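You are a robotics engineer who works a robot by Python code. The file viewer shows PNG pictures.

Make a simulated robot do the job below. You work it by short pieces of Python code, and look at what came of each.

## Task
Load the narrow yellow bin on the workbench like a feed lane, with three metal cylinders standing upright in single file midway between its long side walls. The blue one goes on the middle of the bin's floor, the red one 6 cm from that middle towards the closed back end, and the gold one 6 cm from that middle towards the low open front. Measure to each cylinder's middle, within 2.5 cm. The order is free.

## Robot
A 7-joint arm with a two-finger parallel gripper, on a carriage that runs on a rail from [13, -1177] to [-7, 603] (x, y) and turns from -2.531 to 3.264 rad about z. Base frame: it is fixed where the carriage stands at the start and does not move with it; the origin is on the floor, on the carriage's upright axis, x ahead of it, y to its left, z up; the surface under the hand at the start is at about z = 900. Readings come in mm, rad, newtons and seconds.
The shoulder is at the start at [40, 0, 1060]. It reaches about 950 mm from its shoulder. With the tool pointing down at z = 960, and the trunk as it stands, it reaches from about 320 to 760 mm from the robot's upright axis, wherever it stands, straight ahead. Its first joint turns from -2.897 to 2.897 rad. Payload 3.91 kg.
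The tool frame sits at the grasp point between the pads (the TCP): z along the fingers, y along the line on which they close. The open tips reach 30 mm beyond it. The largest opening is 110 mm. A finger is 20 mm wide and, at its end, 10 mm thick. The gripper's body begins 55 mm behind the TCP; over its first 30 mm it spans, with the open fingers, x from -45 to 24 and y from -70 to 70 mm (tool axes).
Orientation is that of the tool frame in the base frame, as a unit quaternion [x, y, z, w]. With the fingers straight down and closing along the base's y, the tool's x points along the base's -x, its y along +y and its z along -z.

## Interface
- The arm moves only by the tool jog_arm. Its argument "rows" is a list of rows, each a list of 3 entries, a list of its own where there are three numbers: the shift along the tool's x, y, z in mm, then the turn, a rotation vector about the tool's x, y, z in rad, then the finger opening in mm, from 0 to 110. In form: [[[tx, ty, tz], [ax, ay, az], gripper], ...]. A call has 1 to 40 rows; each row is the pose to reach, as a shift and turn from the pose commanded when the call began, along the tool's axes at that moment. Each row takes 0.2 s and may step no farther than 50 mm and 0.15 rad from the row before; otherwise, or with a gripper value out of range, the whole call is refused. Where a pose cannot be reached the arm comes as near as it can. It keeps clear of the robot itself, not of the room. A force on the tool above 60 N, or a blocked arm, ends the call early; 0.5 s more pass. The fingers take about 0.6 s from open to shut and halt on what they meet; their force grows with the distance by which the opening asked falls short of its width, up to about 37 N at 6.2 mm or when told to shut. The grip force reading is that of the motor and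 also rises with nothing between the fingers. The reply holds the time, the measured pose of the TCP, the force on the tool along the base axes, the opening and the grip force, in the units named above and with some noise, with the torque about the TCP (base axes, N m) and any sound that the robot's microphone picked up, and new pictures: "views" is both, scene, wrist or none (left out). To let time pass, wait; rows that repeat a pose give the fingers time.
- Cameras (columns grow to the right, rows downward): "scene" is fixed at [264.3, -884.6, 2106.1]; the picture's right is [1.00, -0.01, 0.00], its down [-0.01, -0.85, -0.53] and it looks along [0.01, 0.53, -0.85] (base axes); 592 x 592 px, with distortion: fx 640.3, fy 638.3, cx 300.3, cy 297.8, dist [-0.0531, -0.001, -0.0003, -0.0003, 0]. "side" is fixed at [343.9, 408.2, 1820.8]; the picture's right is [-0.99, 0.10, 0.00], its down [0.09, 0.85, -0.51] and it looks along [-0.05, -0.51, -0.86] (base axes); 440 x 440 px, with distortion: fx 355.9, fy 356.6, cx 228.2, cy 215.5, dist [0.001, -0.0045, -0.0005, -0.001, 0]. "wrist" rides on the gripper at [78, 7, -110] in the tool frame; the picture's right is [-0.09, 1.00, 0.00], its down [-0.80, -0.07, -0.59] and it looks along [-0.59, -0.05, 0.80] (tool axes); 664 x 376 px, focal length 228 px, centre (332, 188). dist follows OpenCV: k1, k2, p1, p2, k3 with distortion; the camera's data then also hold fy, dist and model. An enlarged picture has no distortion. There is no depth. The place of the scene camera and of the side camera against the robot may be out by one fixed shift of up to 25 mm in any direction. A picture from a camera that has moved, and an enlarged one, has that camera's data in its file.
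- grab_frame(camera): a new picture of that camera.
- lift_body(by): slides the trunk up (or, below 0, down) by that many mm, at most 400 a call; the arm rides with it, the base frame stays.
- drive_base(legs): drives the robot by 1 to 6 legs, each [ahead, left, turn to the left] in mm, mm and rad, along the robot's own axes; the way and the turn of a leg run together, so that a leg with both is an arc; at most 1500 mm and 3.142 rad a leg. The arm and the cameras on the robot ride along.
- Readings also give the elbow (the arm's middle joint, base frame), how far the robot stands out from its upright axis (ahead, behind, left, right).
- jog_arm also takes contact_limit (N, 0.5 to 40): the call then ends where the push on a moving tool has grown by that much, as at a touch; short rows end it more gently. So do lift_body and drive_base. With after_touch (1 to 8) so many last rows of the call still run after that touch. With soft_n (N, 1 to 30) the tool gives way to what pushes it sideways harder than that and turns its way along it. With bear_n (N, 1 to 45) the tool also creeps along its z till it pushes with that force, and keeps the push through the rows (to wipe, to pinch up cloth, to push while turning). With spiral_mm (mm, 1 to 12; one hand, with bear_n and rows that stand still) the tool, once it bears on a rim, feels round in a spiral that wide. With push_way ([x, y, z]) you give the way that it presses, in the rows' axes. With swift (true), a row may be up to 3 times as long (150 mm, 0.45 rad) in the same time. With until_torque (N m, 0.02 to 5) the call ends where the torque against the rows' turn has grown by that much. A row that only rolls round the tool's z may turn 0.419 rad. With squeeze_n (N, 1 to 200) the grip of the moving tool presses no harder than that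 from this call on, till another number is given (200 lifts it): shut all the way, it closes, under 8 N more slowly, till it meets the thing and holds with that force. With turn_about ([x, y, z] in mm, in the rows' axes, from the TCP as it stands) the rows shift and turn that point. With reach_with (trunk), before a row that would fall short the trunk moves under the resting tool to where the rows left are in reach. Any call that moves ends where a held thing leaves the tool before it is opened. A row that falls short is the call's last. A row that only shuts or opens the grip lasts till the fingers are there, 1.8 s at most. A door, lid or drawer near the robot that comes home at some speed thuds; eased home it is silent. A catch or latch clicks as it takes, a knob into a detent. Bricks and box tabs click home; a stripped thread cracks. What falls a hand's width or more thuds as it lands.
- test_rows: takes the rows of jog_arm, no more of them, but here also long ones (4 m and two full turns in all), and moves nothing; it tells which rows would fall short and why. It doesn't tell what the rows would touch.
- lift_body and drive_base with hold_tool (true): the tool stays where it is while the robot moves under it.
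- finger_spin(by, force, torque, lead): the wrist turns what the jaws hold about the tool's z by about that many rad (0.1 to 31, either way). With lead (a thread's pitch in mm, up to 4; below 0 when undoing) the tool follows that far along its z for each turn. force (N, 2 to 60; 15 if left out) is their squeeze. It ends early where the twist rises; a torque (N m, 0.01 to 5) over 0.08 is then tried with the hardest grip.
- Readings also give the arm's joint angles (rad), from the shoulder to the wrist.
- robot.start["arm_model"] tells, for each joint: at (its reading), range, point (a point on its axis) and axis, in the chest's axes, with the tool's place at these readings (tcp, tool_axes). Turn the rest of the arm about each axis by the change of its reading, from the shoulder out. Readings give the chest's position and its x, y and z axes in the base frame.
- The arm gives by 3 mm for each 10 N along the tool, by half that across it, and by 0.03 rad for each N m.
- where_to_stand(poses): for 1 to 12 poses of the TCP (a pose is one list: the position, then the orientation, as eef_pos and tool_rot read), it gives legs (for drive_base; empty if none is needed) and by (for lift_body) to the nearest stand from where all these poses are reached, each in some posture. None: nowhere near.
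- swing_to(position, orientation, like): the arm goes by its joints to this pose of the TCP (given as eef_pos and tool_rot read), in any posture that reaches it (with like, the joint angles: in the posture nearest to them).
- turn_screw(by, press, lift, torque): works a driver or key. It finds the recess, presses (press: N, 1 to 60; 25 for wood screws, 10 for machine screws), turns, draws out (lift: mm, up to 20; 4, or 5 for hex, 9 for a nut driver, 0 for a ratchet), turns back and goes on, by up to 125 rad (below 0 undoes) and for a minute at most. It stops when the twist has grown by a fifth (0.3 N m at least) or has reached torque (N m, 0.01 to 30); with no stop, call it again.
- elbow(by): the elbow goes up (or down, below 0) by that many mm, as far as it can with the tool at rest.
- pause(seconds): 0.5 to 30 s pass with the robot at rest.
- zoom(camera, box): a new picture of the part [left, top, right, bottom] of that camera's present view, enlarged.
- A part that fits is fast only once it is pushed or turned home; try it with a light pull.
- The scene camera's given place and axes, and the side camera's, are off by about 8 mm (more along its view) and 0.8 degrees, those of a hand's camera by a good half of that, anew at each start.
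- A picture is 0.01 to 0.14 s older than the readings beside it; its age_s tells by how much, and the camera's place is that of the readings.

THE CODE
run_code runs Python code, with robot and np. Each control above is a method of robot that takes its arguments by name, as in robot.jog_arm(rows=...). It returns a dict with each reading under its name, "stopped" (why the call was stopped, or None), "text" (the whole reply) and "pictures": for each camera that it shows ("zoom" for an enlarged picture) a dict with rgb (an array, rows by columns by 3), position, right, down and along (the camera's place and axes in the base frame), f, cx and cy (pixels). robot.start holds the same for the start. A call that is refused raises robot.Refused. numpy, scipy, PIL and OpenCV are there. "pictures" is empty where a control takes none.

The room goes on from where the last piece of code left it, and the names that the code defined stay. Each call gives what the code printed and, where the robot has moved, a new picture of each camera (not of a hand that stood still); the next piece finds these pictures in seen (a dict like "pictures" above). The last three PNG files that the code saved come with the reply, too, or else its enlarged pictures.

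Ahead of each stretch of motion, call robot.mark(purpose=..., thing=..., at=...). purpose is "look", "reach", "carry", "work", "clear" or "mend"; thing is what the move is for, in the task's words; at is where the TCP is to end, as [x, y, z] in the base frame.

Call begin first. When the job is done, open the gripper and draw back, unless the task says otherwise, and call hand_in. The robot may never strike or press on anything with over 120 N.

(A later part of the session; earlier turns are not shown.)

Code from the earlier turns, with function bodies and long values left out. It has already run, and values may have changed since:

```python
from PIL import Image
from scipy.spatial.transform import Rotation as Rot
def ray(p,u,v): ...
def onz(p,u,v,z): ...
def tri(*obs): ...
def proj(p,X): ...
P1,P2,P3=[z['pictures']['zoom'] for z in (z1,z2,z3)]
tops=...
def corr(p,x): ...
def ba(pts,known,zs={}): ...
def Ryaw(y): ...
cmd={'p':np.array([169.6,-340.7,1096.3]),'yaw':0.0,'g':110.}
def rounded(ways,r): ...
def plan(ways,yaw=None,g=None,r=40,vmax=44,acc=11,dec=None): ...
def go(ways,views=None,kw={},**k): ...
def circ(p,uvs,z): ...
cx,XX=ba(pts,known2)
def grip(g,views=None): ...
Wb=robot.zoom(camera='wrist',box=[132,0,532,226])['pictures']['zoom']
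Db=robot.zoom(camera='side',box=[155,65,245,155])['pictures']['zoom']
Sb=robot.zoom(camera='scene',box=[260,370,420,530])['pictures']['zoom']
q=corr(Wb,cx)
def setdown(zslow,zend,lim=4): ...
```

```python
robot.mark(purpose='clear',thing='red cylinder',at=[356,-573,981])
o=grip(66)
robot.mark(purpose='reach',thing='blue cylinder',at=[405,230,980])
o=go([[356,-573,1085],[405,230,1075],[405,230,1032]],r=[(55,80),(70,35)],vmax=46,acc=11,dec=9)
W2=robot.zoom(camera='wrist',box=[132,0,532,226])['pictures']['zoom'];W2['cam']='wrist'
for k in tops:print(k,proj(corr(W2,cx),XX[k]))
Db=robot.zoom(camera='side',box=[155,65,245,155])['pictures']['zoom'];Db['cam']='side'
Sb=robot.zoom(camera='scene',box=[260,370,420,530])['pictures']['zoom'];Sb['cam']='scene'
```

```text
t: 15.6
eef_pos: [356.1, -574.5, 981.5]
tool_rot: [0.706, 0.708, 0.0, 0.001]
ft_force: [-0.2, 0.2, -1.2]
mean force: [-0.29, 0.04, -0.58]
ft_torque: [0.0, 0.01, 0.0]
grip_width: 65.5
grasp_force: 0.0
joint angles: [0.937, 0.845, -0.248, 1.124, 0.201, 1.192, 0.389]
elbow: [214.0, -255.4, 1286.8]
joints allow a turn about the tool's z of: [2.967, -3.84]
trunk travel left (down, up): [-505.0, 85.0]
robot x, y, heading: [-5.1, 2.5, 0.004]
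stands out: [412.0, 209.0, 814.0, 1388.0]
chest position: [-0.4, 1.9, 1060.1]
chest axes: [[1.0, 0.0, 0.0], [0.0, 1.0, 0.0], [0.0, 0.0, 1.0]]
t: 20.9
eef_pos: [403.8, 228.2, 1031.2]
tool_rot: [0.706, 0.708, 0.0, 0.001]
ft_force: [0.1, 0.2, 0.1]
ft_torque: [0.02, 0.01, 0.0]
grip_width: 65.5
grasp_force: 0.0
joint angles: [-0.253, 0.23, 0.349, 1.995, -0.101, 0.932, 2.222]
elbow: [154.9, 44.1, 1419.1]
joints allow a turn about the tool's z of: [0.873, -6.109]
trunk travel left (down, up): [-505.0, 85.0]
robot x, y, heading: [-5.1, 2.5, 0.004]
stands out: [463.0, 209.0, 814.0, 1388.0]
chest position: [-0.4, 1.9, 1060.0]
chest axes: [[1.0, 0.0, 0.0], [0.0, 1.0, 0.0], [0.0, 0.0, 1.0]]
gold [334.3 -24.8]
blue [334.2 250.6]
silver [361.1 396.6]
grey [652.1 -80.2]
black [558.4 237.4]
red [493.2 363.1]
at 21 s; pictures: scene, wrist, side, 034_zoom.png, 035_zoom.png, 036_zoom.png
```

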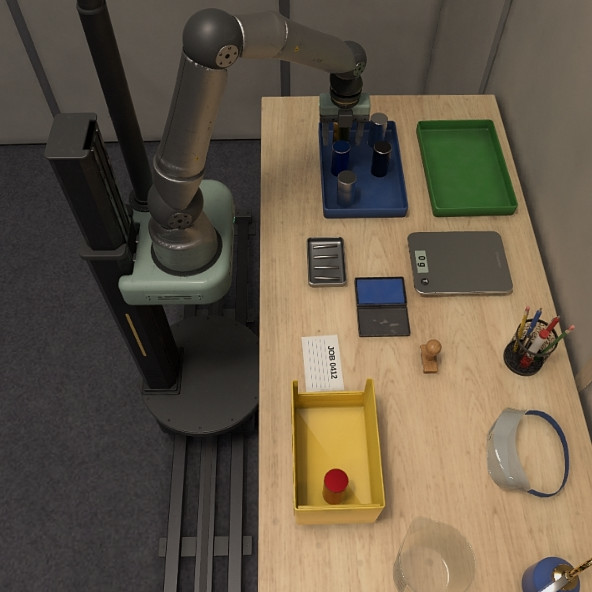

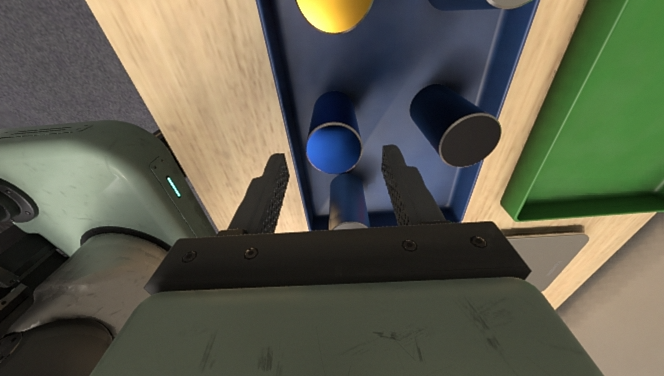

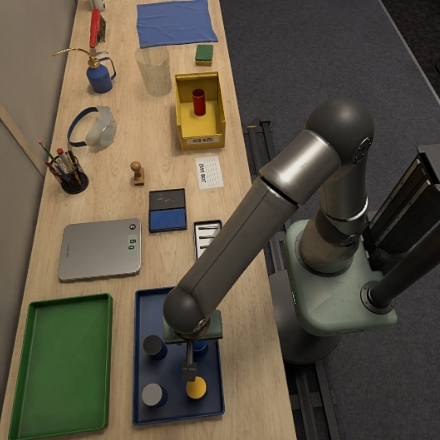

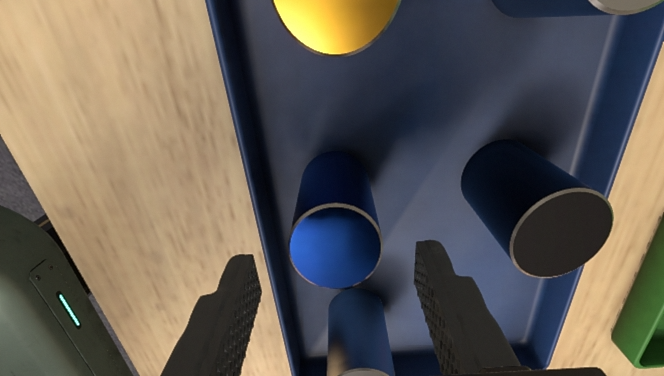

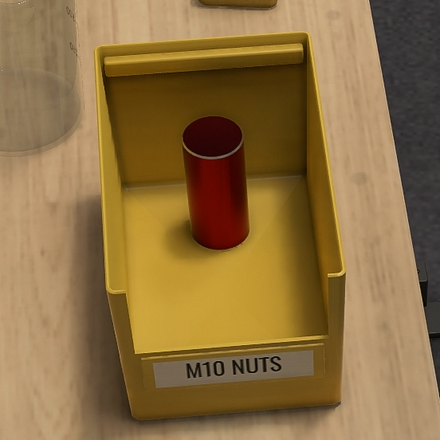

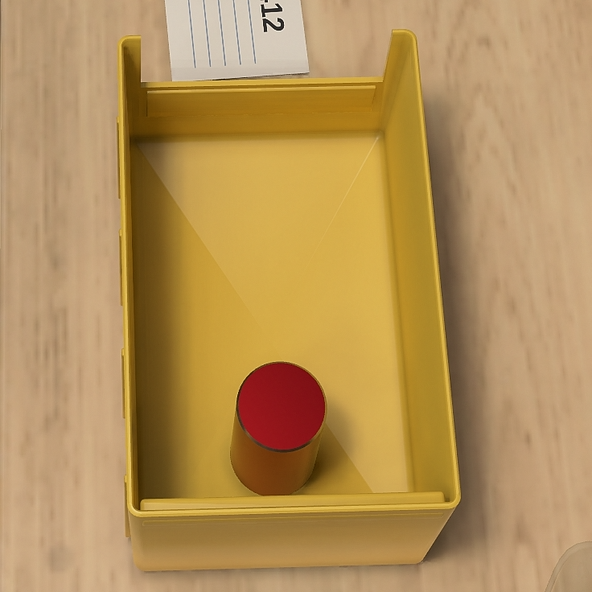

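```python
print('red',tri((corr(Sb,cx),281,407),(corr(Db,cx),213,138)))
c,d=circ(corr(W2,cx),[(289,248),(382,245),(334,203),(336,289)],987.5);print(c,d)
print('gold',circ(corr(W2,cx),[(273,0),(401,2),(337,56),(298,41),(378,39)],987.5))
assert np.linalg.norm(c[:2]-[405,231])<5
o=go([[405.8,231.5,980.5]],vmax=25,acc=10,dec=8)
if o['stopped'] is None: o=grip(0)
```

```text
red (array([ 354.7, -572.9,  984.9]), [0.1, 0.1])
[405.6 231.8 987.5] 42.60872872375858
gold (array([413.8, 325.4, 987.5]), np.float64(42.69725111372177))
t: 22.3
eef_pos: [406.8, 230.5, 981.7]
tool_rot: [0.706, 0.708, 0.0, 0.001]
ft_force: [-0.3, 0.6, 0.0]
ft_torque: [0.02, -0.01, -0.02]
grip_width: 65.5
grasp_force: 0.0
joint angles: [-0.241, 0.323, 0.375, 2.046, -0.166, 0.803, 2.283]
elbow: [186.9, 51.2, 1411.1]
joints allow a turn about the tool's z of: [0.873, -6.109]
trunk travel left (down, up): [-505.0, 85.0]
robot x, y, heading: [-5.1, 2.5, 0.004]
stands out: [465.0, 209.0, 814.0, 1388.0]
chest position: [-0.4, 2.0, 1060.4]
chest axes: [[1.0, 0.0, 0.0], [0.0, 1.0, -0.0001], [0.0, 0.0001, 1.0]]
t: 23.2
eef_pos: [406.6, 230.6, 981.7]
tool_rot: [0.705, 0.709, 0.0, 0.002]
ft_force: [-0.5, 0.7, -0.2]
mean force: [-0.65, -0.06, 0.18]
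ft_torque: [0.0, -0.07, -0.02]
grip_width: 42.6
grasp_force: 36.2
joint angles: [-0.243, 0.321, 0.375, 2.046, -0.166, 0.801, 2.283]
elbow: [186.9, 51.2, 1411.1]
joints allow a turn about the tool's z of: [0.873, -6.109]
trunk travel left (down, up): [-505.0, 85.0]
robot x, y, heading: [-5.1, 2.5, 0.004]
stands out: [465.0, 209.0, 814.0, 1388.0]
chest position: [-0.4, 1.9, 1060.4]
chest axes: [[1.0, 0.0, 0.0], [0.0, 1.0, 0.0], [0.0, 0.0, 1.0]]
at 23 s; pictures: scene, wrist, side
```

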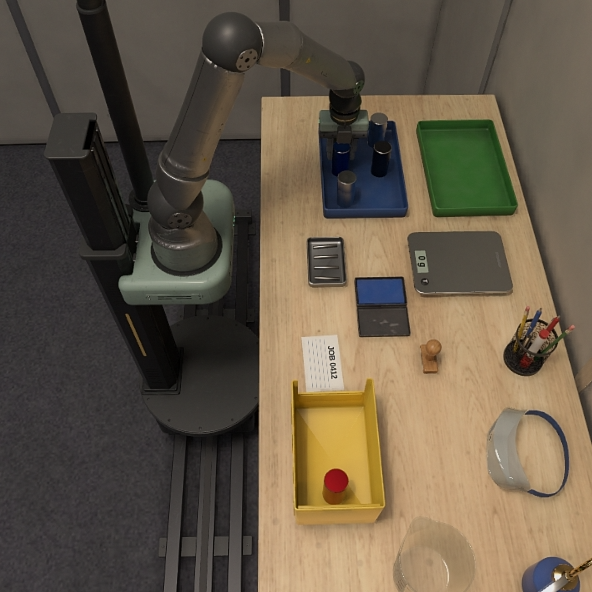

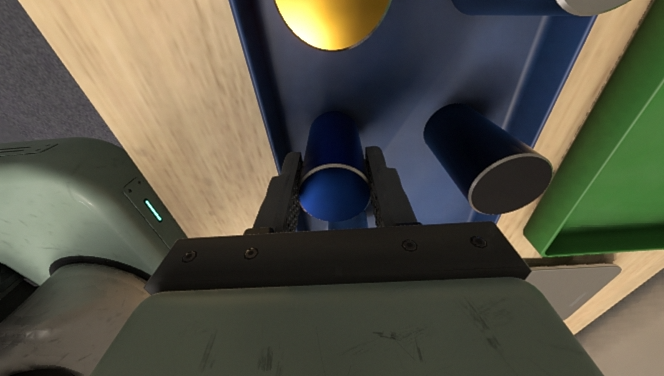

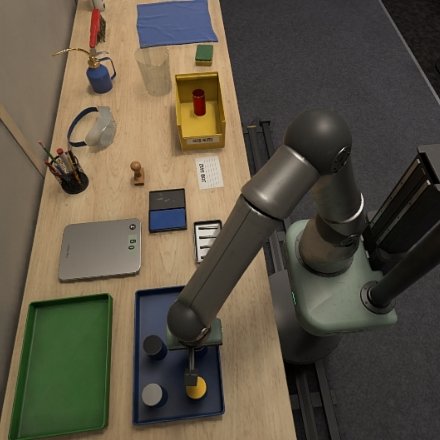

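```python
W3=seen['wrist'];W3['cam']='wrist'
print('gold',circ(corr(W3,cx),[(275,0),(391,1),(333,51),(300,38),(366,39)],987.5))
robot.mark(purpose='carry',thing='blue cylinder',at=[356,-512,982])
o=go([[405.8,231.5,1115],[355.8,-511,1115],[355.8,-511,992]],r=[(60,65),(70,50)],vmax=42,acc=10,dec=7)
if o['stopped'] is None: o=setdown(986,976)
Db=robot.zoom(camera='side',box=[155,65,245,155])['pictures']['zoom'];Db['cam']='side'
```

```text
gold (array([413.7, 325.1, 987.5]), np.float64(43.144130065732895))
t: 24.9
eef_pos: [402.7, 184.9, 1111.5]
tool_rot: [0.706, 0.708, 0.001, -0.001]
ft_force: [0.3, 0.0, -0.4]
ft_torque: [-0.01, -0.01, 0.04]
grip_width: 0.0
grasp_force: 27.1
joint angles: [-0.14, 0.073, 0.347, 1.944, -0.024, 1.126, 2.063]
elbow: [101.0, 21.5, 1434.9]
joints allow a turn about the tool's z of: [0.873, -5.061]
trunk travel left (down, up): [-505.0, 85.0]
robot x, y, heading: [-5.1, 2.5, 0.004]
stands out: [458.0, 209.0, 814.0, 1388.0]
chest position: [-0.2, 2.2, 1060.4]
chest axes: [[1.0, 0.0, -0.0002], [0.0, 1.0, -0.0002], [0.0002, 0.0002, 1.0]]
stopped in row 6: the held thing left the tool; the commanded pose is now the measured one
at 25 s; pictures: scene, wrist, side, 042_zoom.png
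```

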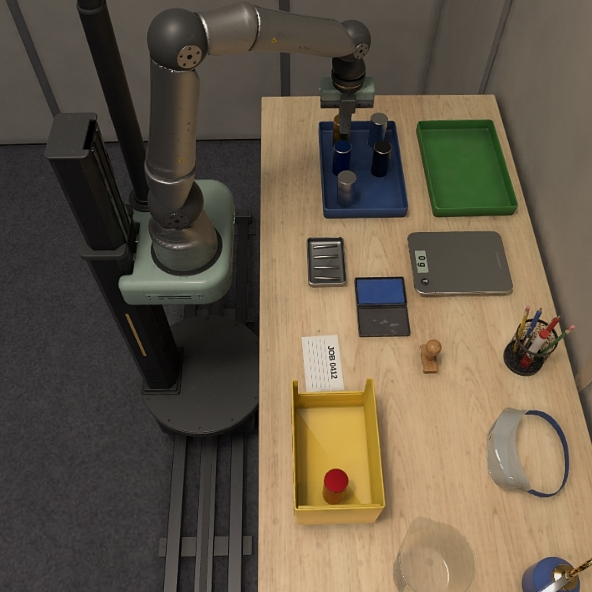

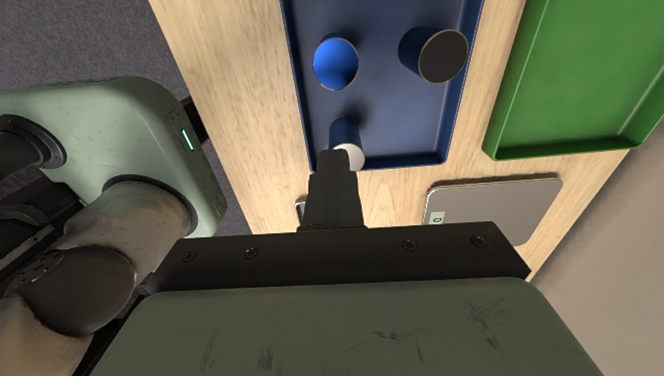

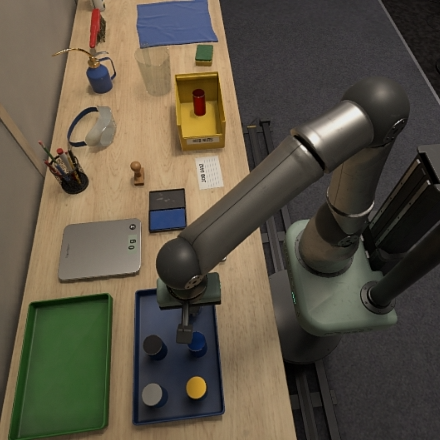

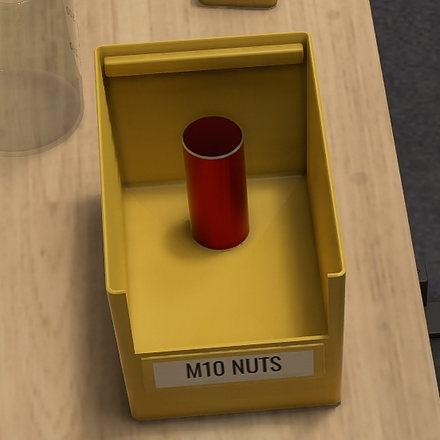

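```python
cmd['p']=np.array(o['eef_pos'],float);cmd['g']=0
print({k:v for k,v in o.items() if k not in('text','pictures')})
A1=robot.zoom(camera='scene',box=[305,100,425,220])['pictures']['zoom'];A1['cam']='scene'
A3=robot.zoom(camera='side',box=[110,275,260,425])['pictures']['zoom'];A3['cam']='side'
A2=robot.zoom(camera='wrist',box=[235,5,435,118])['pictures']['zoom'];A2['cam']='wrist'
```

```text
{'stopped': 'stopped in row 6: the held thing left the tool; the commanded pose is now the measured one', 't': 24.9, 'eef_pos': [402.7, 184.9, 1111.5], 'tool_rot': [0.706, 0.708, 0.001, -0.001], 'ft_force': [0.3, 0.0, -0.4], 'ft_torque': [-0.01, -0.01, 0.04], 'grip_width': 0.0, 'grasp_force': 27.1, 'joint angles': [-0.14, 0.073, 0.347, 1.944, -0.024, 1.126, 2.063], 'elbow': [101.0, 21.5, 1434.9], "joints allow a turn about the tool's z of": [0.873, -5.061], 'trunk travel left (down, up)': [-505.0, 85.0], 'robot x, y, heading': [-5.1, 2.5, 0.004], 'stands out': [458.0, 209.0, 814.0, 1388.0], 'chest position': [-0.2, 2.2, 1060.4], 'chest axes': [[1.0, 0.0, -0.0002], [0.0, 1.0, -0.0002], [0.0002, 0.0002, 1.0]], 'stopped in row 6': 'the held thing left the tool; the commanded pose is now the measured one'}
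at 25 s; pictures: 044_zoom.png, 045_zoom.png, 046_zoom.png
```

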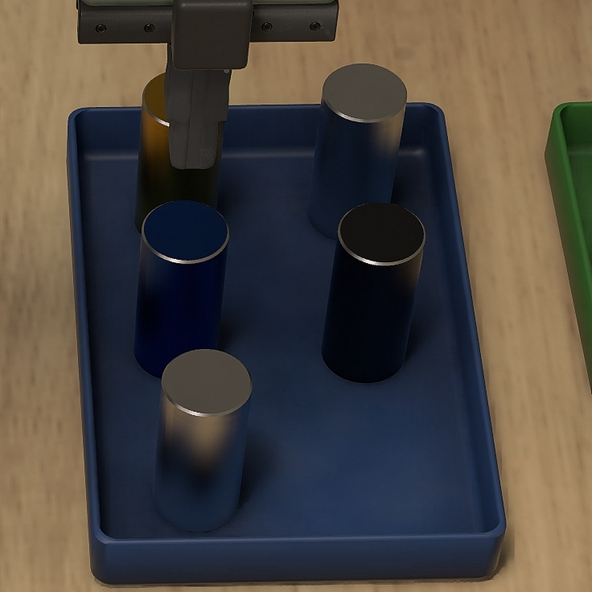

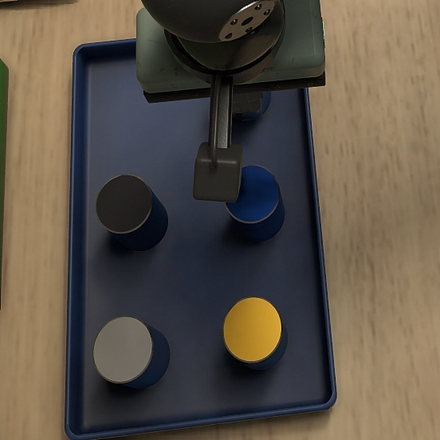

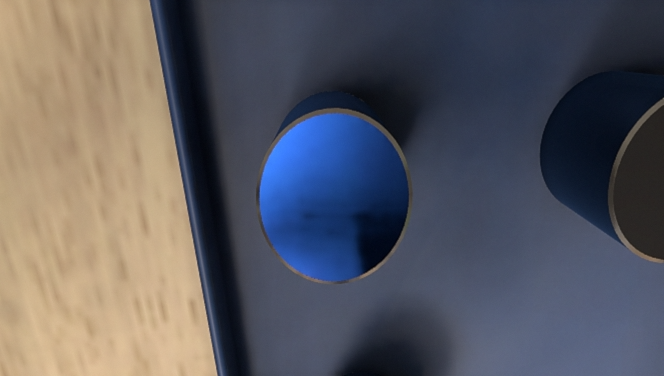

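```python
c,d=circ(corr(A2,cx),[(256,197),(412,193),(333,108),(335,284)],987);print(c,d, onz(corr(A1,cx),185,231.5,987.7))
def plan(ways,yaw=None,g=None,r=40,vmax=44,acc=11,dec=None,gby=.75):
    dec=dec or acc
    yaw=cmd['yaw'] if yaw is None else yaw;g=cmd['g'] if g is None else g
    C=rounded([cmd['p']]+list(ways),r);s=np.r_[0,np.cumsum(np.linalg.norm(np.diff(C,axis=0),axis=1))];L=s[-1]
    ss=np.linspace(0,L,2000);sm=(ss[1:]+ss[:-1])/2
    v=np.minimum(vmax,np.minimum(np.sqrt(2*acc*sm),np.sqrt(2*dec*(L-sm))))
    t=np.r_[0,np.cumsum(np.diff(ss)/v)];n=int(np.ceil(t[-1]))
    sk=np.interp(np.arange(1,n+1)/n*t[-1],t,ss)
    Rc=cmd['R'] if cmd.get('R') is not None else Ryaw(cmd['yaw']);rows=[]
    rv=(Rc.inv()*Ryaw(yaw)).as_rotvec()
    for q in sk:
        p=np.array([np.interp(q,s,C[:,i]) for i in range(3)]);u=q/L
        gg=cmd['g']+(g-cmd['g'])*min(1,u/gby)
        rows.append([Rc.inv().apply(p-cmd['p']).tolist(),(rv*u).tolist(),float(gg)])
    return rows,{'p':C[-1].copy(),'yaw':yaw,'g':g,'R':None}
cmd['R']=Rot.from_quat(o['tool_rot'])
robot.mark(purpose='mend',thing='blue cylinder',at=[408.5,232,960])
o=go([[408.5,232,1075],[408.5,232,960]],g=66,gby=.3,r=[(40,45)],vmax=28,acc=10,dec=8,views='wrist')
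Wq=o['pictures']['wrist'];Image.fromarray(Wq['rgb']).save('pre.png')
```

```text
[409.8 231.9 987. ] 43.26294466970517 [408.1 231.4 987.7]
t: 27.1
eef_pos: [408.5, 230.8, 960.4]
tool_rot: [0.707, 0.707, 0.0, -0.001]
ft_force: [-0.1, -0.4, 0.2]
ft_torque: [0.01, 0.02, 0.02]
grip_width: 65.7
grasp_force: 0.0
joint angles: [-0.272, 0.356, 0.335, 2.058, -0.168, 0.75, 2.278]
elbow: [197.4, 54.8, 1404.2]
joints allow a turn about the tool's z of: [1.92, -6.109]
trunk travel left (down, up): [-505.0, 85.0]
robot x, y, heading: [-5.1, 2.5, 0.004]
stands out: [468.0, 209.0, 814.0, 1388.0]
chest position: [-0.3, 1.9, 1060.4]
chest axes: [[1.0, 0.0, -0.0001], [0.0, 1.0, 0.0], [0.0001, 0.0, 1.0]]
at 27 s; pictures: scene, wrist, side, pre.png
```

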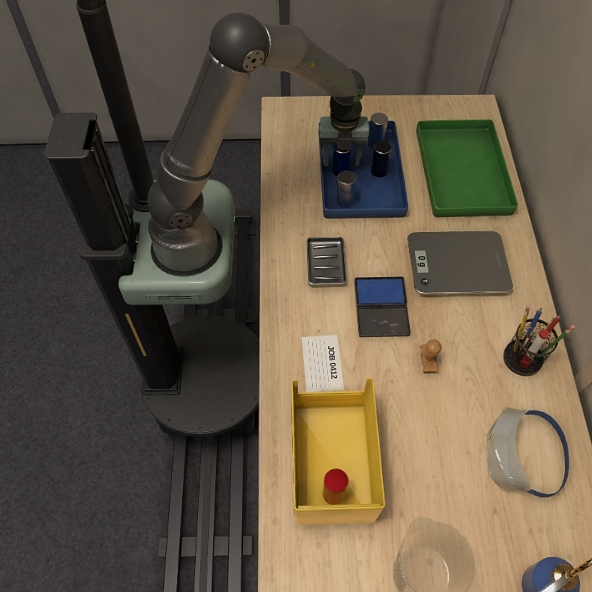

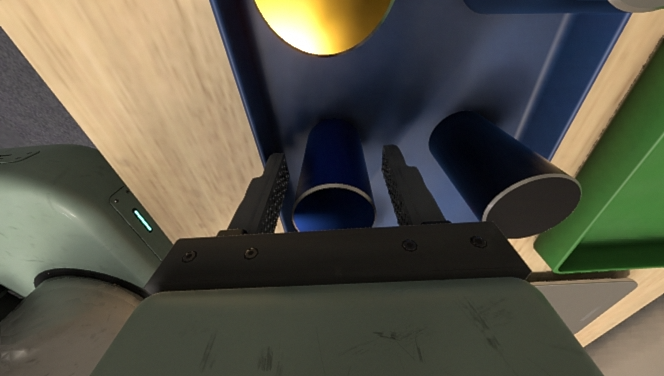

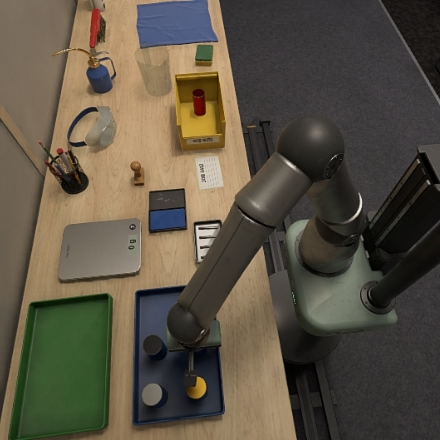

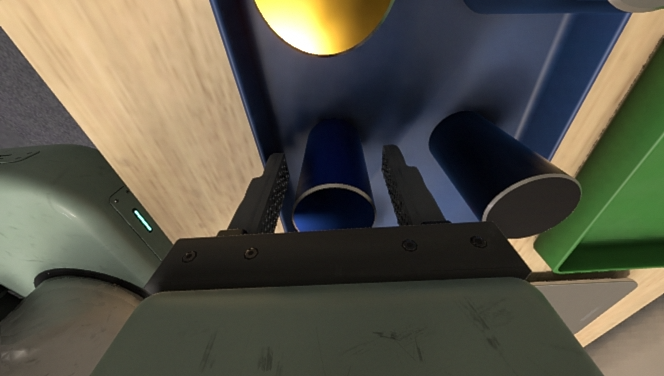

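```python
robot.mark(purpose='mend',thing='blue cylinder',at=[408.5,232,975])
o=grip(0)
G0=robot.zoom(camera='wrist',box=[215,100,455,236])['pictures']['zoom']
o=go([[408.5,232,975]],vmax=4,acc=2)
G1=robot.zoom(camera='wrist',box=[215,100,455,236])['pictures']['zoom']
A1=robot.zoom(camera='scene',box=[305,100,425,220])['pictures']['zoom'];A1['cam']='scene'
```

```text
t: 28.1
eef_pos: [408.4, 230.8, 960.5]
tool_rot: [0.707, 0.707, 0.0, -0.001]
ft_force: [-0.1, -0.1, 0.4]
mean force: [-0.03, 0.26, -0.05]
ft_torque: [0.01, 0.01, 0.01]
grip_width: 42.4
grasp_force: 37.1
joint angles: [-0.272, 0.356, 0.335, 2.058, -0.168, 0.75, 2.278]
elbow: [196.6, 53.7, 1407.6]
joints allow a turn about the tool's z of: [1.92, -6.109]
trunk travel left (down, up): [-505.0, 85.0]
robot x, y, heading: [-5.1, 2.5, 0.004]
stands out: [468.0, 209.0, 814.0, 1388.0]
chest position: [-0.4, 1.9, 1060.4]
chest axes: [[1.0, 0.0, 0.0], [0.0, 1.0, 0.0], [0.0, 0.0, 1.0]]
t: 29.7
eef_pos: [408.5, 231.4, 975.3]
tool_rot: [0.707, 0.707, 0.0, -0.001]
ft_force: [-0.1, 0.8, -4.3]
ft_torque: [-0.01, 0.0, 0.02]
grip_width: 42.4
grasp_force: 37.1
joint angles: [-0.269, 0.333, 0.34, 2.044, -0.152, 0.787, 2.269]
elbow: [186.7, 56.4, 1406.2]
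joints allow a turn about the tool's z of: [0.873, -6.109]
trunk travel left (down, up): [-505.0, 85.0]
robot x, y, heading: [-5.1, 2.5, 0.004]
stands out: [468.0, 209.0, 814.0, 1388.0]
chest position: [-0.3, 1.9, 1060.4]
chest axes: [[1.0, 0.0, -0.0001], [0.0, 1.0, -0.0001], [0.0001, 0.0001, 1.0]]
at 30 s; pictures: scene, wrist, side, 050_zoom.png, 052_zoom.png, 053_zoom.png
```

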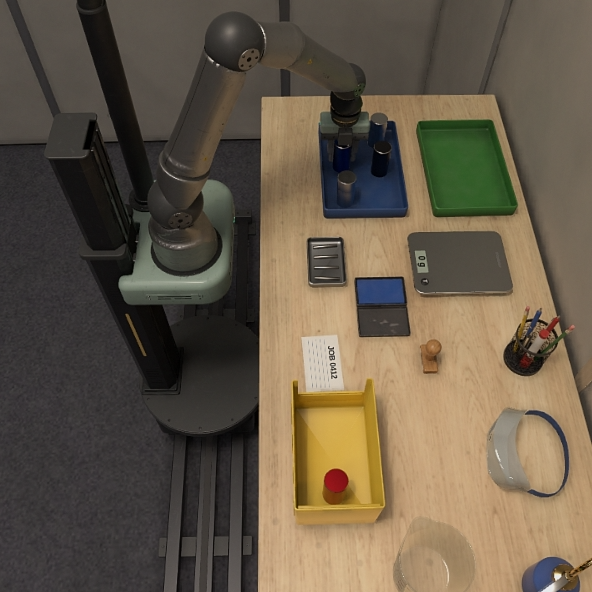

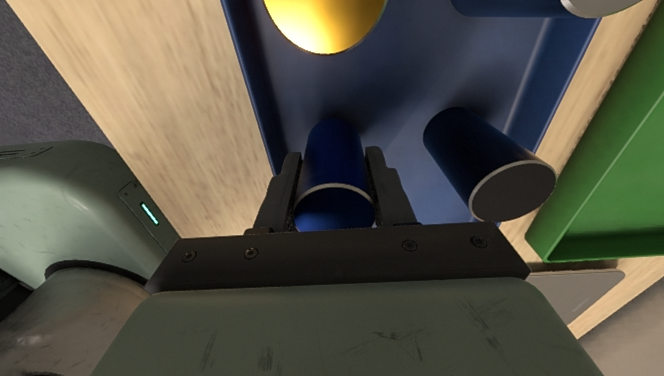

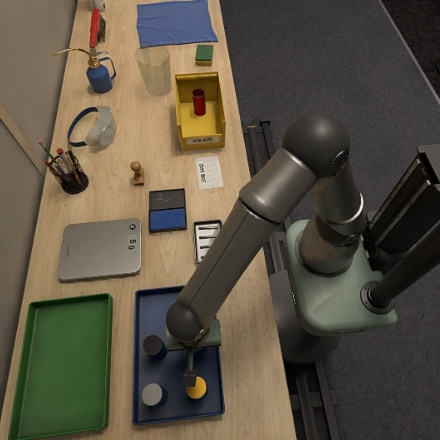

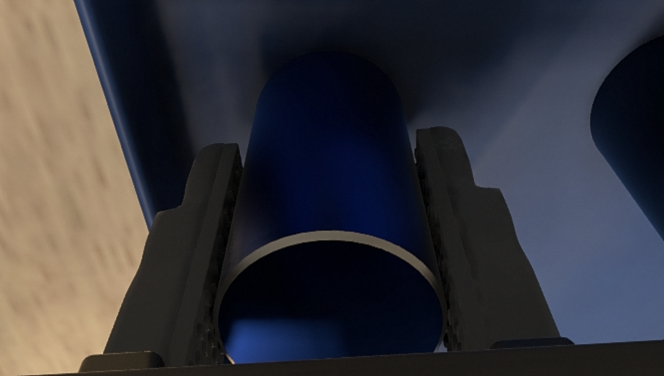

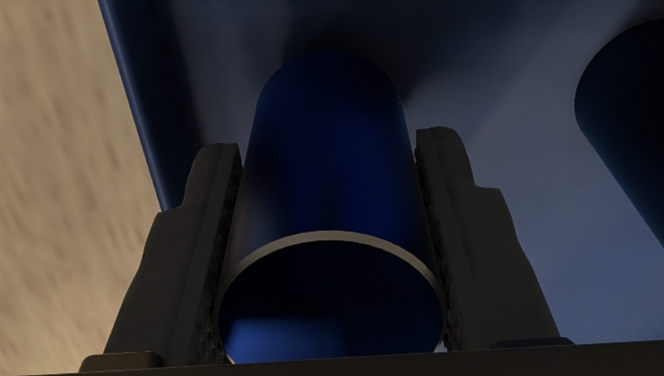

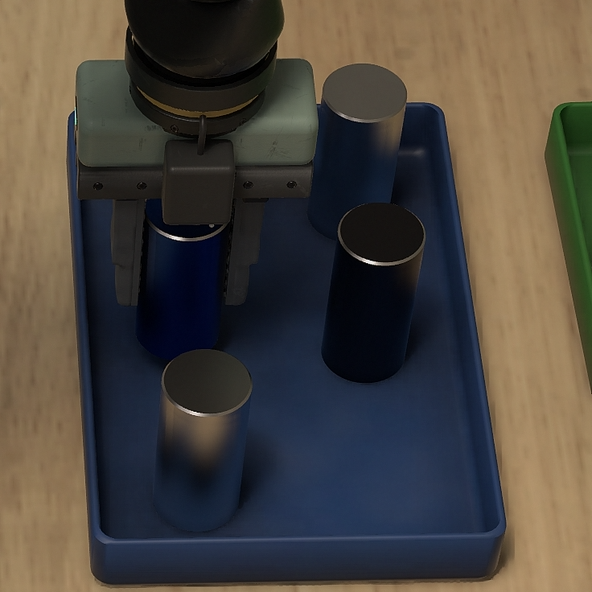

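```python
robot.mark(purpose='carry',thing='blue cylinder',at=[356,-512,961])
o=go([[408.5,232,1088],[356,-511,1088],[356,-511,980]],r=[(55,65),(70,50)],vmax=36,acc=6,dec=6)
G2=robot.zoom(camera='wrist',box=[215,100,455,236])['pictures']['zoom']
Db=robot.zoom(camera='side',box=[155,65,245,155])['pictures']['zoom'];Db['cam']='side'
Sb=robot.zoom(camera='scene',box=[260,370,420,530])['pictures']['zoom'];Sb['cam']='scene'
```

```text
t: 36.3
eef_pos: [355.5, -510.5, 980.6]
tool_rot: [0.707, 0.707, 0.0, -0.001]
ft_force: [0.0, 0.5, -3.4]
ft_torque: [0.04, 0.01, -0.01]
grip_width: 42.4
grasp_force: 37.2
joint angles: [0.833, 0.703, -0.291, 1.403, 0.215, 1.068, 0.407]
elbow: [217.7, -208.7, 1327.0]
joints allow a turn about the tool's z of: [2.967, -4.189]
trunk travel left (down, up): [-505.0, 85.0]
robot x, y, heading: [-5.1, 2.5, 0.004]
stands out: [412.0, 209.0, 814.0, 1388.0]
chest position: [-0.3, 1.7, 1060.5]
chest axes: [[1.0, 0.0, -0.0001], [0.0, 1.0, 0.0002], [0.0001, -0.0002, 1.0]]
at 36 s; pictures: scene, wrist, side, 056_zoom.png, 057_zoom.png, 058_zoom.png
```

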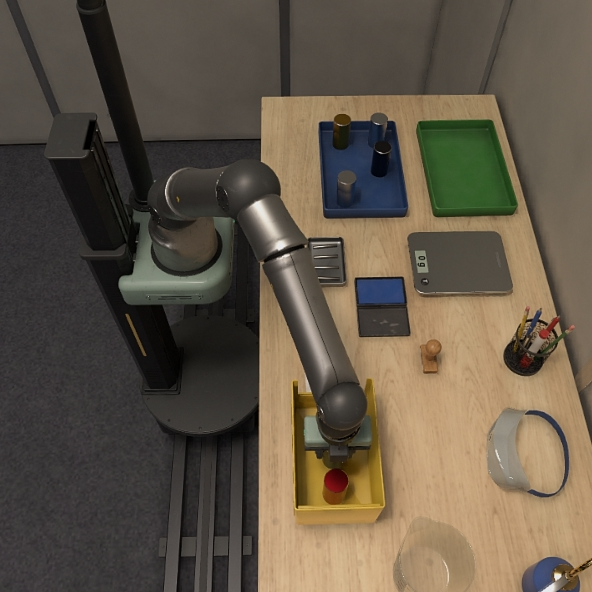

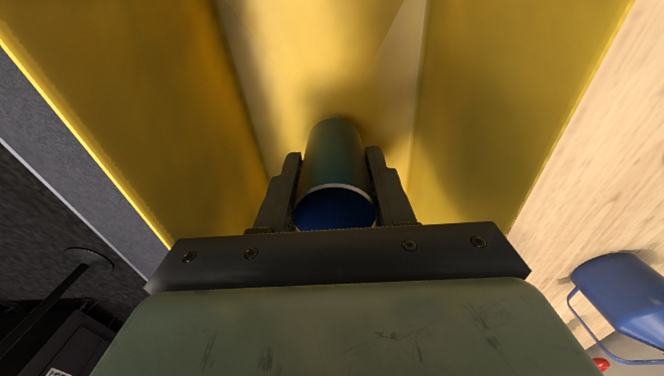

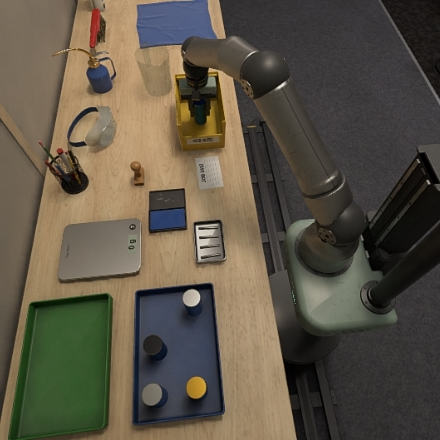

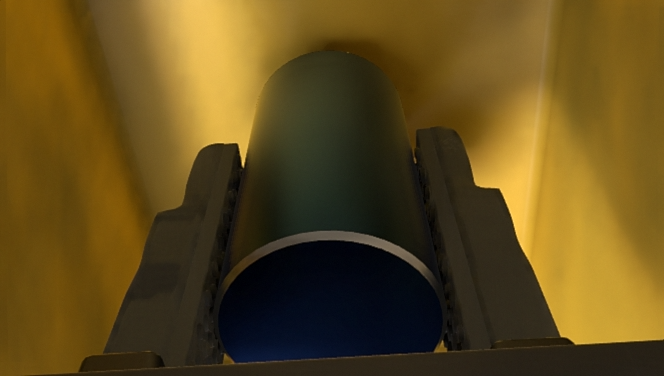

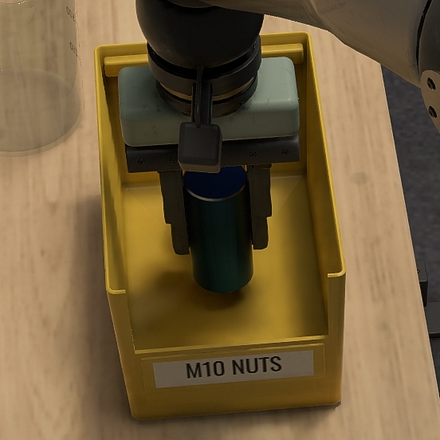

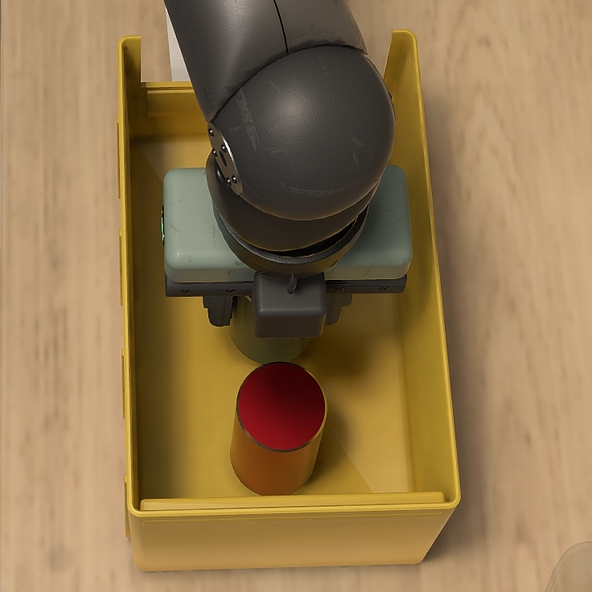

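```python
def setdown(zslow,zend,lim=4,dy=0):
    z0=cmd['p'][2];n=max(1,int(np.ceil((z0-zslow)/5)))
    zs=list(np.linspace(z0,zslow,n+1)[1:])+list(np.arange(zslow-1.5,zend-.01,-1.5))
    o=robot.jog_arm(rows=[[[dy*min(1,(i+1)/n),0,float(z0-z)],[0,0,0],0] for i,z in enumerate(zs)],contact_limit=lim)
    cmd['p'][2]=o['eef_pos'][2];cmd['p'][1]+=dy;print(o['text']);return o
o=setdown(964,955,dy=-2)
assert o['stopped'] and 'force' in o['stopped'] and abs(o['eef_pos'][2]-961)<2.5
robot.mark(purpose='clear',thing='blue cylinder',at=[356,-512,961])
o=grip(66)
robot.mark(purpose='reach',thing='gold cylinder',at=[413,325,960])
o=go([[356,-513,1080],[413,325,1072],[413,325,1030]],r=[(55,80),(70,35)],vmax=46,acc=11,dec=9)
W2=robot.zoom(camera='wrist',box=[132,0,532,226])['pictures']['zoom'];W2['cam']='wrist'
print(proj(corr(W2,cx),[413.5,325,987.5]))
Sb=robot.zoom(camera='scene',box=[260,370,420,530])['pictures']['zoom'];Sb['cam']='scene'
```

```text
t: 38.5
eef_pos: [355.7, -512.2, 960.8]
tool_rot: [0.707, 0.707, 0.0, -0.001]
ft_force: [-0.2, 0.8, -1.9]
ft_torque: [-0.02, 0.01, 0.01]
grip_width: 42.4
grasp_force: 37.3
joint angles: [0.838, 0.731, -0.286, 1.408, 0.223, 1.037, 0.4]
elbow: [220.3, -217.0, 1320.3]
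joints allow a turn about the tool's z of: [2.967, -4.189]
trunk travel left (down, up): [-505.0, 85.0]
robot x, y, heading: [-5.1, 2.5, 0.004]
stands out: [412.0, 209.0, 814.0, 1388.0]
chest position: [-0.3, 1.8, 1060.5]
chest axes: [[1.0, 0.0, -0.0001], [0.0, 1.0, 0.0001], [0.0001, -0.0001, 1.0]]
stopped in row 8: the force on the tool changed by as much as was asked; the commanded pose now lies on the row's line, as far along as the tool got
t: 39.0
eef_pos: [355.8, -512.2, 960.9]
tool_rot: [0.707, 0.707, 0.0, -0.001]
ft_force: [0.6, 0.0, 1.3]
mean force: [-0.15, 0.0, -0.62]
ft_torque: [0.0, -0.02, -0.04]
grip_width: 66.3
grasp_force: 0.0
joint angles: [0.838, 0.731, -0.286, 1.408, 0.223, 1.037, 0.4]
elbow: [220.3, -217.0, 1320.3]
joints allow a turn about the tool's z of: [2.967, -4.189]
trunk travel left (down, up): [-505.0, 85.0]
robot x, y, heading: [-5.1, 2.5, 0.004]
stands out: [412.0, 209.0, 814.0, 1388.0]
chest position: [-0.4, 1.9, 1060.5]
chest axes: [[1.0, 0.0, 0.0], [0.0, 1.0, 0.0], [0.0, 0.0, 1.0]]
t: 44.6
eef_pos: [413.0, 324.9, 1029.7]
tool_rot: [0.707, 0.707, 0.0, -0.001]
ft_force: [0.1, -1.1, 0.2]
ft_torque: [-0.03, -0.02, 0.01]
grip_width: 66.3
grasp_force: 0.1
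joint angles: [-0.417, 0.389, 0.374, 1.784, -0.164, 0.998, 2.424]
elbow: [197.4, 81.6, 1400.4]
joints allow a turn about the tool's z of: [0.698, -6.109]
trunk travel left (down, up): [-505.0, 85.0]
robot x, y, heading: [-5.1, 2.5, 0.004]
stands out: [470.0, 209.0, 814.0, 1388.0]
chest position: [-0.5, 1.9, 1060.5]
chest axes: [[1.0, 0.0, 0.0001], [0.0, 1.0, 0.0], [-0.0001, 0.0, 1.0]]
[336.3 256.9]
at 45 s; pictures: scene, wrist, side, 063_zoom.png, 064_zoom.png
```

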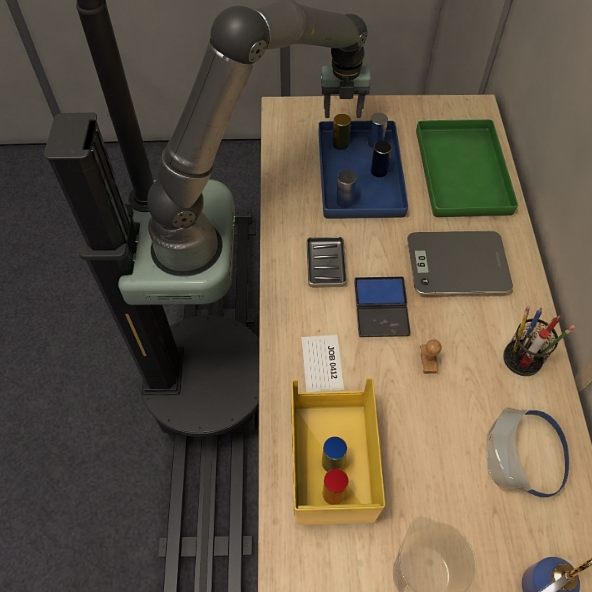

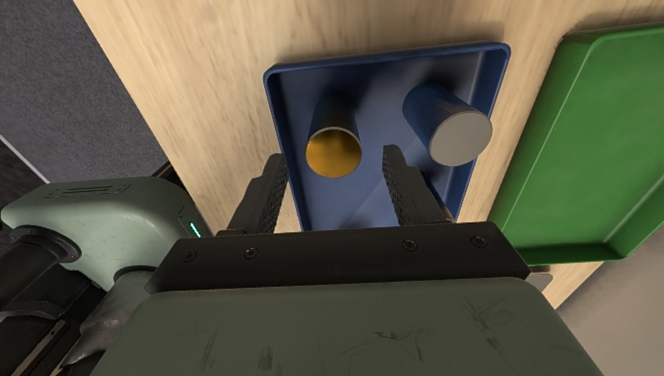

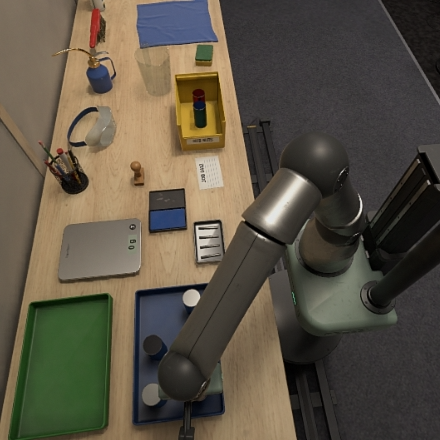

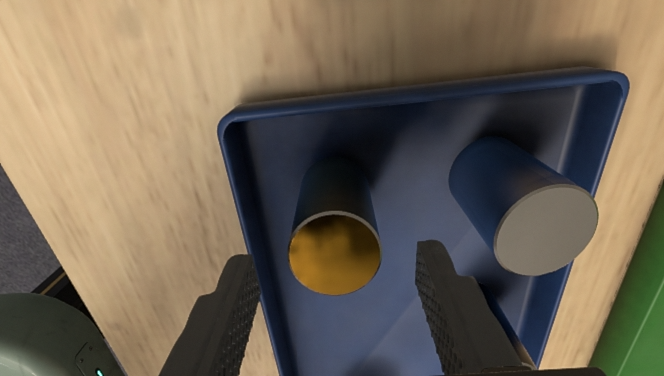

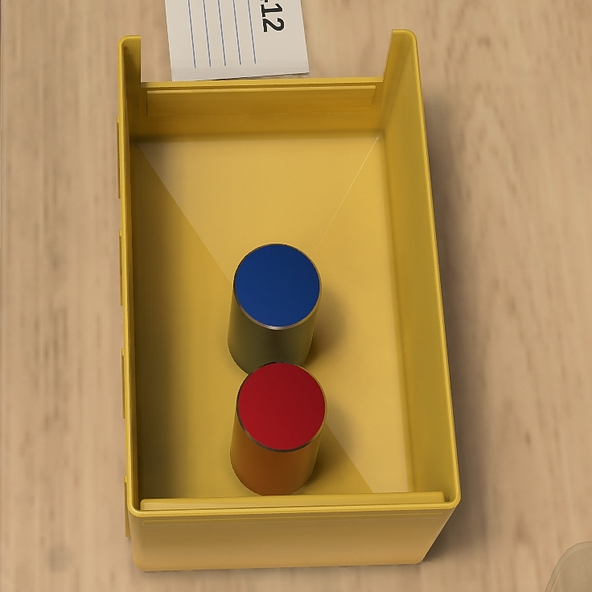

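```python
print('blue',onz(corr(Sb,cx),277,287,985))
c,d=circ(corr(W2,cx),[(288,255),(382,252),(334,211),(336,295)],987.5);print(c,d)
rim=tri((corr(P1,cx),70,111),(corr(P3,cx),334,405),(corr(W2,cx),222,120));print('tray rim corner',rim)
zg=max(960.5,round(rim[0][2]+30+4));print(zg)
assert zg<972
robot.mark(purpose='reach',thing='gold cylinder',at=[413,325,zg])
o=go([[412.7,324.5,zg]],vmax=25,acc=10,dec=8)
if o['stopped'] is None: o=grip(0)
G0=robot.zoom(camera='wrist',box=[215,100,455,236])['pictures']['zoom']
```

```text
blue [ 355.7 -514.3  985. ]
[412.9 325.4 987.5] 42.78099225390371
tray rim corner (array([359.3, 376.7, 931.8]), [1.5, 0.4, 1.4])
966
t: 46.2
eef_pos: [412.6, 324.1, 968.0]
tool_rot: [0.707, 0.707, 0.0, -0.001]
ft_force: [0.2, -0.8, 0.6]
ft_torque: [-0.02, 0.01, 0.0]
grip_width: 66.3
grasp_force: 0.0
joint angles: [-0.445, 0.473, 0.34, 1.85, -0.202, 0.85, 2.454]
elbow: [220.0, 96.0, 1382.0]
joints allow a turn about the tool's z of: [1.571, -6.109]
trunk travel left (down, up): [-505.0, 85.0]
robot x, y, heading: [-5.1, 2.5, 0.004]
stands out: [471.0, 209.0, 814.0, 1388.0]
chest position: [-0.4, 1.9, 1060.5]
chest axes: [[1.0, 0.0, 0.0], [0.0, 1.0, 0.0], [0.0, 0.0, 1.0]]
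t: 47.1
eef_pos: [412.6, 324.1, 968.1]
tool_rot: [0.707, 0.707, 0.0, -0.001]
ft_force: [0.6, -0.5, 0.1]
mean force: [-0.09, -0.14, -0.01]
ft_torque: [0.0, -0.04, 0.0]
grip_width: 42.6
grasp_force: 37.7
joint angles: [-0.447, 0.473, 0.34, 1.85, -0.202, 0.85, 2.454]
elbow: [218.3, 101.0, 1382.1]
joints allow a turn about the tool's z of: [1.571, -6.109]
trunk travel left (down, up): [-505.0, 85.0]
robot x, y, heading: [-5.1, 2.5, 0.004]
stands out: [471.0, 209.0, 814.0, 1388.0]
chest position: [-0.4, 1.9, 1060.5]
chest axes: [[1.0, 0.0, 0.0], [0.0, 1.0, 0.0], [0.0, 0.0, 1.0]]
at 47 s; pictures: scene, wrist, side, 068_zoom.png
```

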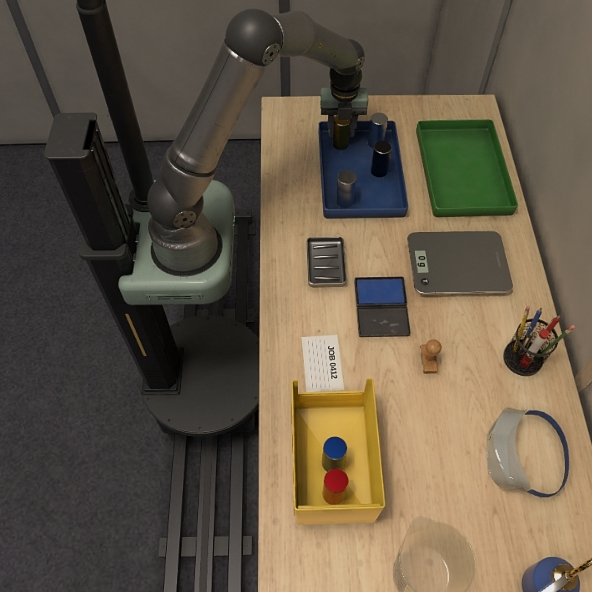

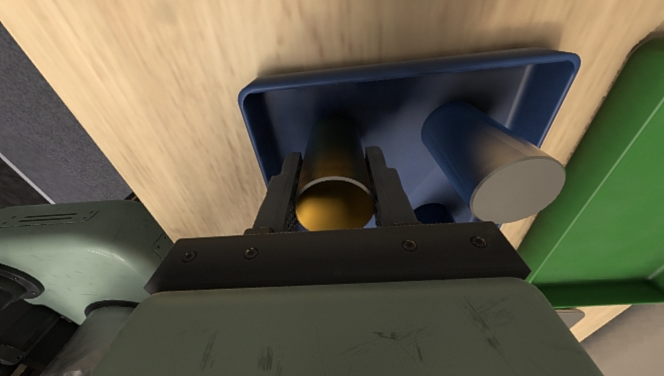

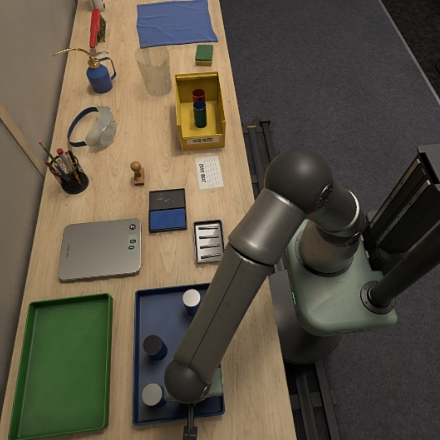

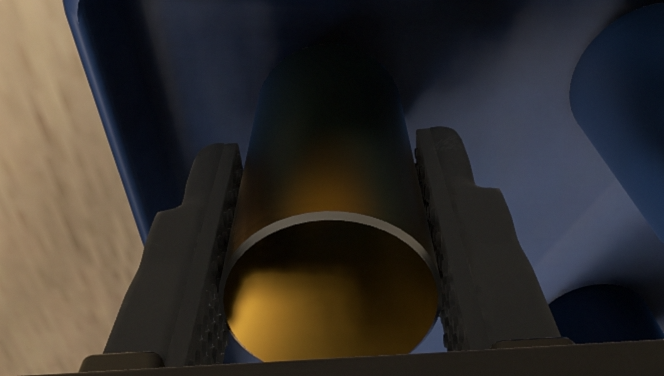

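```python
robot.mark(purpose='carry',thing='gold cylinder',at=[355.5,-453,968])
o=go([[412.7,324.5,1095],[355.5,-453,1095],[355.5,-453,979]],r=[(60,70),(65,45)],vmax=36,acc=5,dec=6)
if o['stopped'] is None: o=setdown(971,961)
G2=robot.zoom(camera='wrist',box=[215,100,455,236])['pictures']['zoom']
Db=robot.zoom(camera='side',box=[155,65,245,155])['pictures']['zoom'];Db['cam']='side'
```

```text
t: 54.2
eef_pos: [354.3, -453.7, 979.3]
tool_rot: [0.707, 0.707, 0.001, -0.002]
ft_force: [0.1, -0.8, -4.3]
ft_torque: [-0.03, -0.03, 0.0]
grip_width: 42.6
grasp_force: 37.0
joint angles: [0.723, 0.588, -0.339, 1.614, 0.227, 0.979, 0.433]
elbow: [211.9, -170.7, 1354.9]
joints allow a turn about the tool's z of: [3.142, -4.363]
trunk travel left (down, up): [-505.0, 85.0]
robot x, y, heading: [-5.1, 2.5, 0.004]
stands out: [411.0, 209.0, 814.0, 1388.0]
chest position: [-0.3, 1.8, 1060.4]
chest axes: [[1.0, 0.0, -0.0001], [0.0, 1.0, 0.0001], [0.0001, -0.0001, 1.0]]
t: 56.1
eef_pos: [355.1, -454.6, 968.8]
tool_rot: [0.707, 0.707, 0.001, -0.002]
ft_force: [0.2, 0.2, -2.0]
ft_torque: [0.01, 0.0, -0.04]
grip_width: 42.6
grasp_force: 37.1
joint angles: [0.726, 0.606, -0.333, 1.623, 0.234, 0.953, 0.428]
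elbow: [216.4, -172.2, 1354.0]
joints allow a turn about the tool's z of: [3.142, -4.363]
trunk travel left (down, up): [-505.0, 85.0]
robot x, y, heading: [-5.1, 2.5, 0.004]
stands out: [411.0, 209.0, 814.0, 1388.0]
chest position: [-0.3, 1.8, 1060.4]
chest axes: [[1.0, 0.0, -0.0001], [0.0, 1.0, 0.0001], [0.0001, -0.0001, 1.0]]
stopped in row 7: the force on the tool changed by as much as was asked; the commanded pose now lies on the row's line, as far along as the tool got
at 56 s; pictures: scene, wrist, side, 072_zoom.png, 073_zoom.png
```

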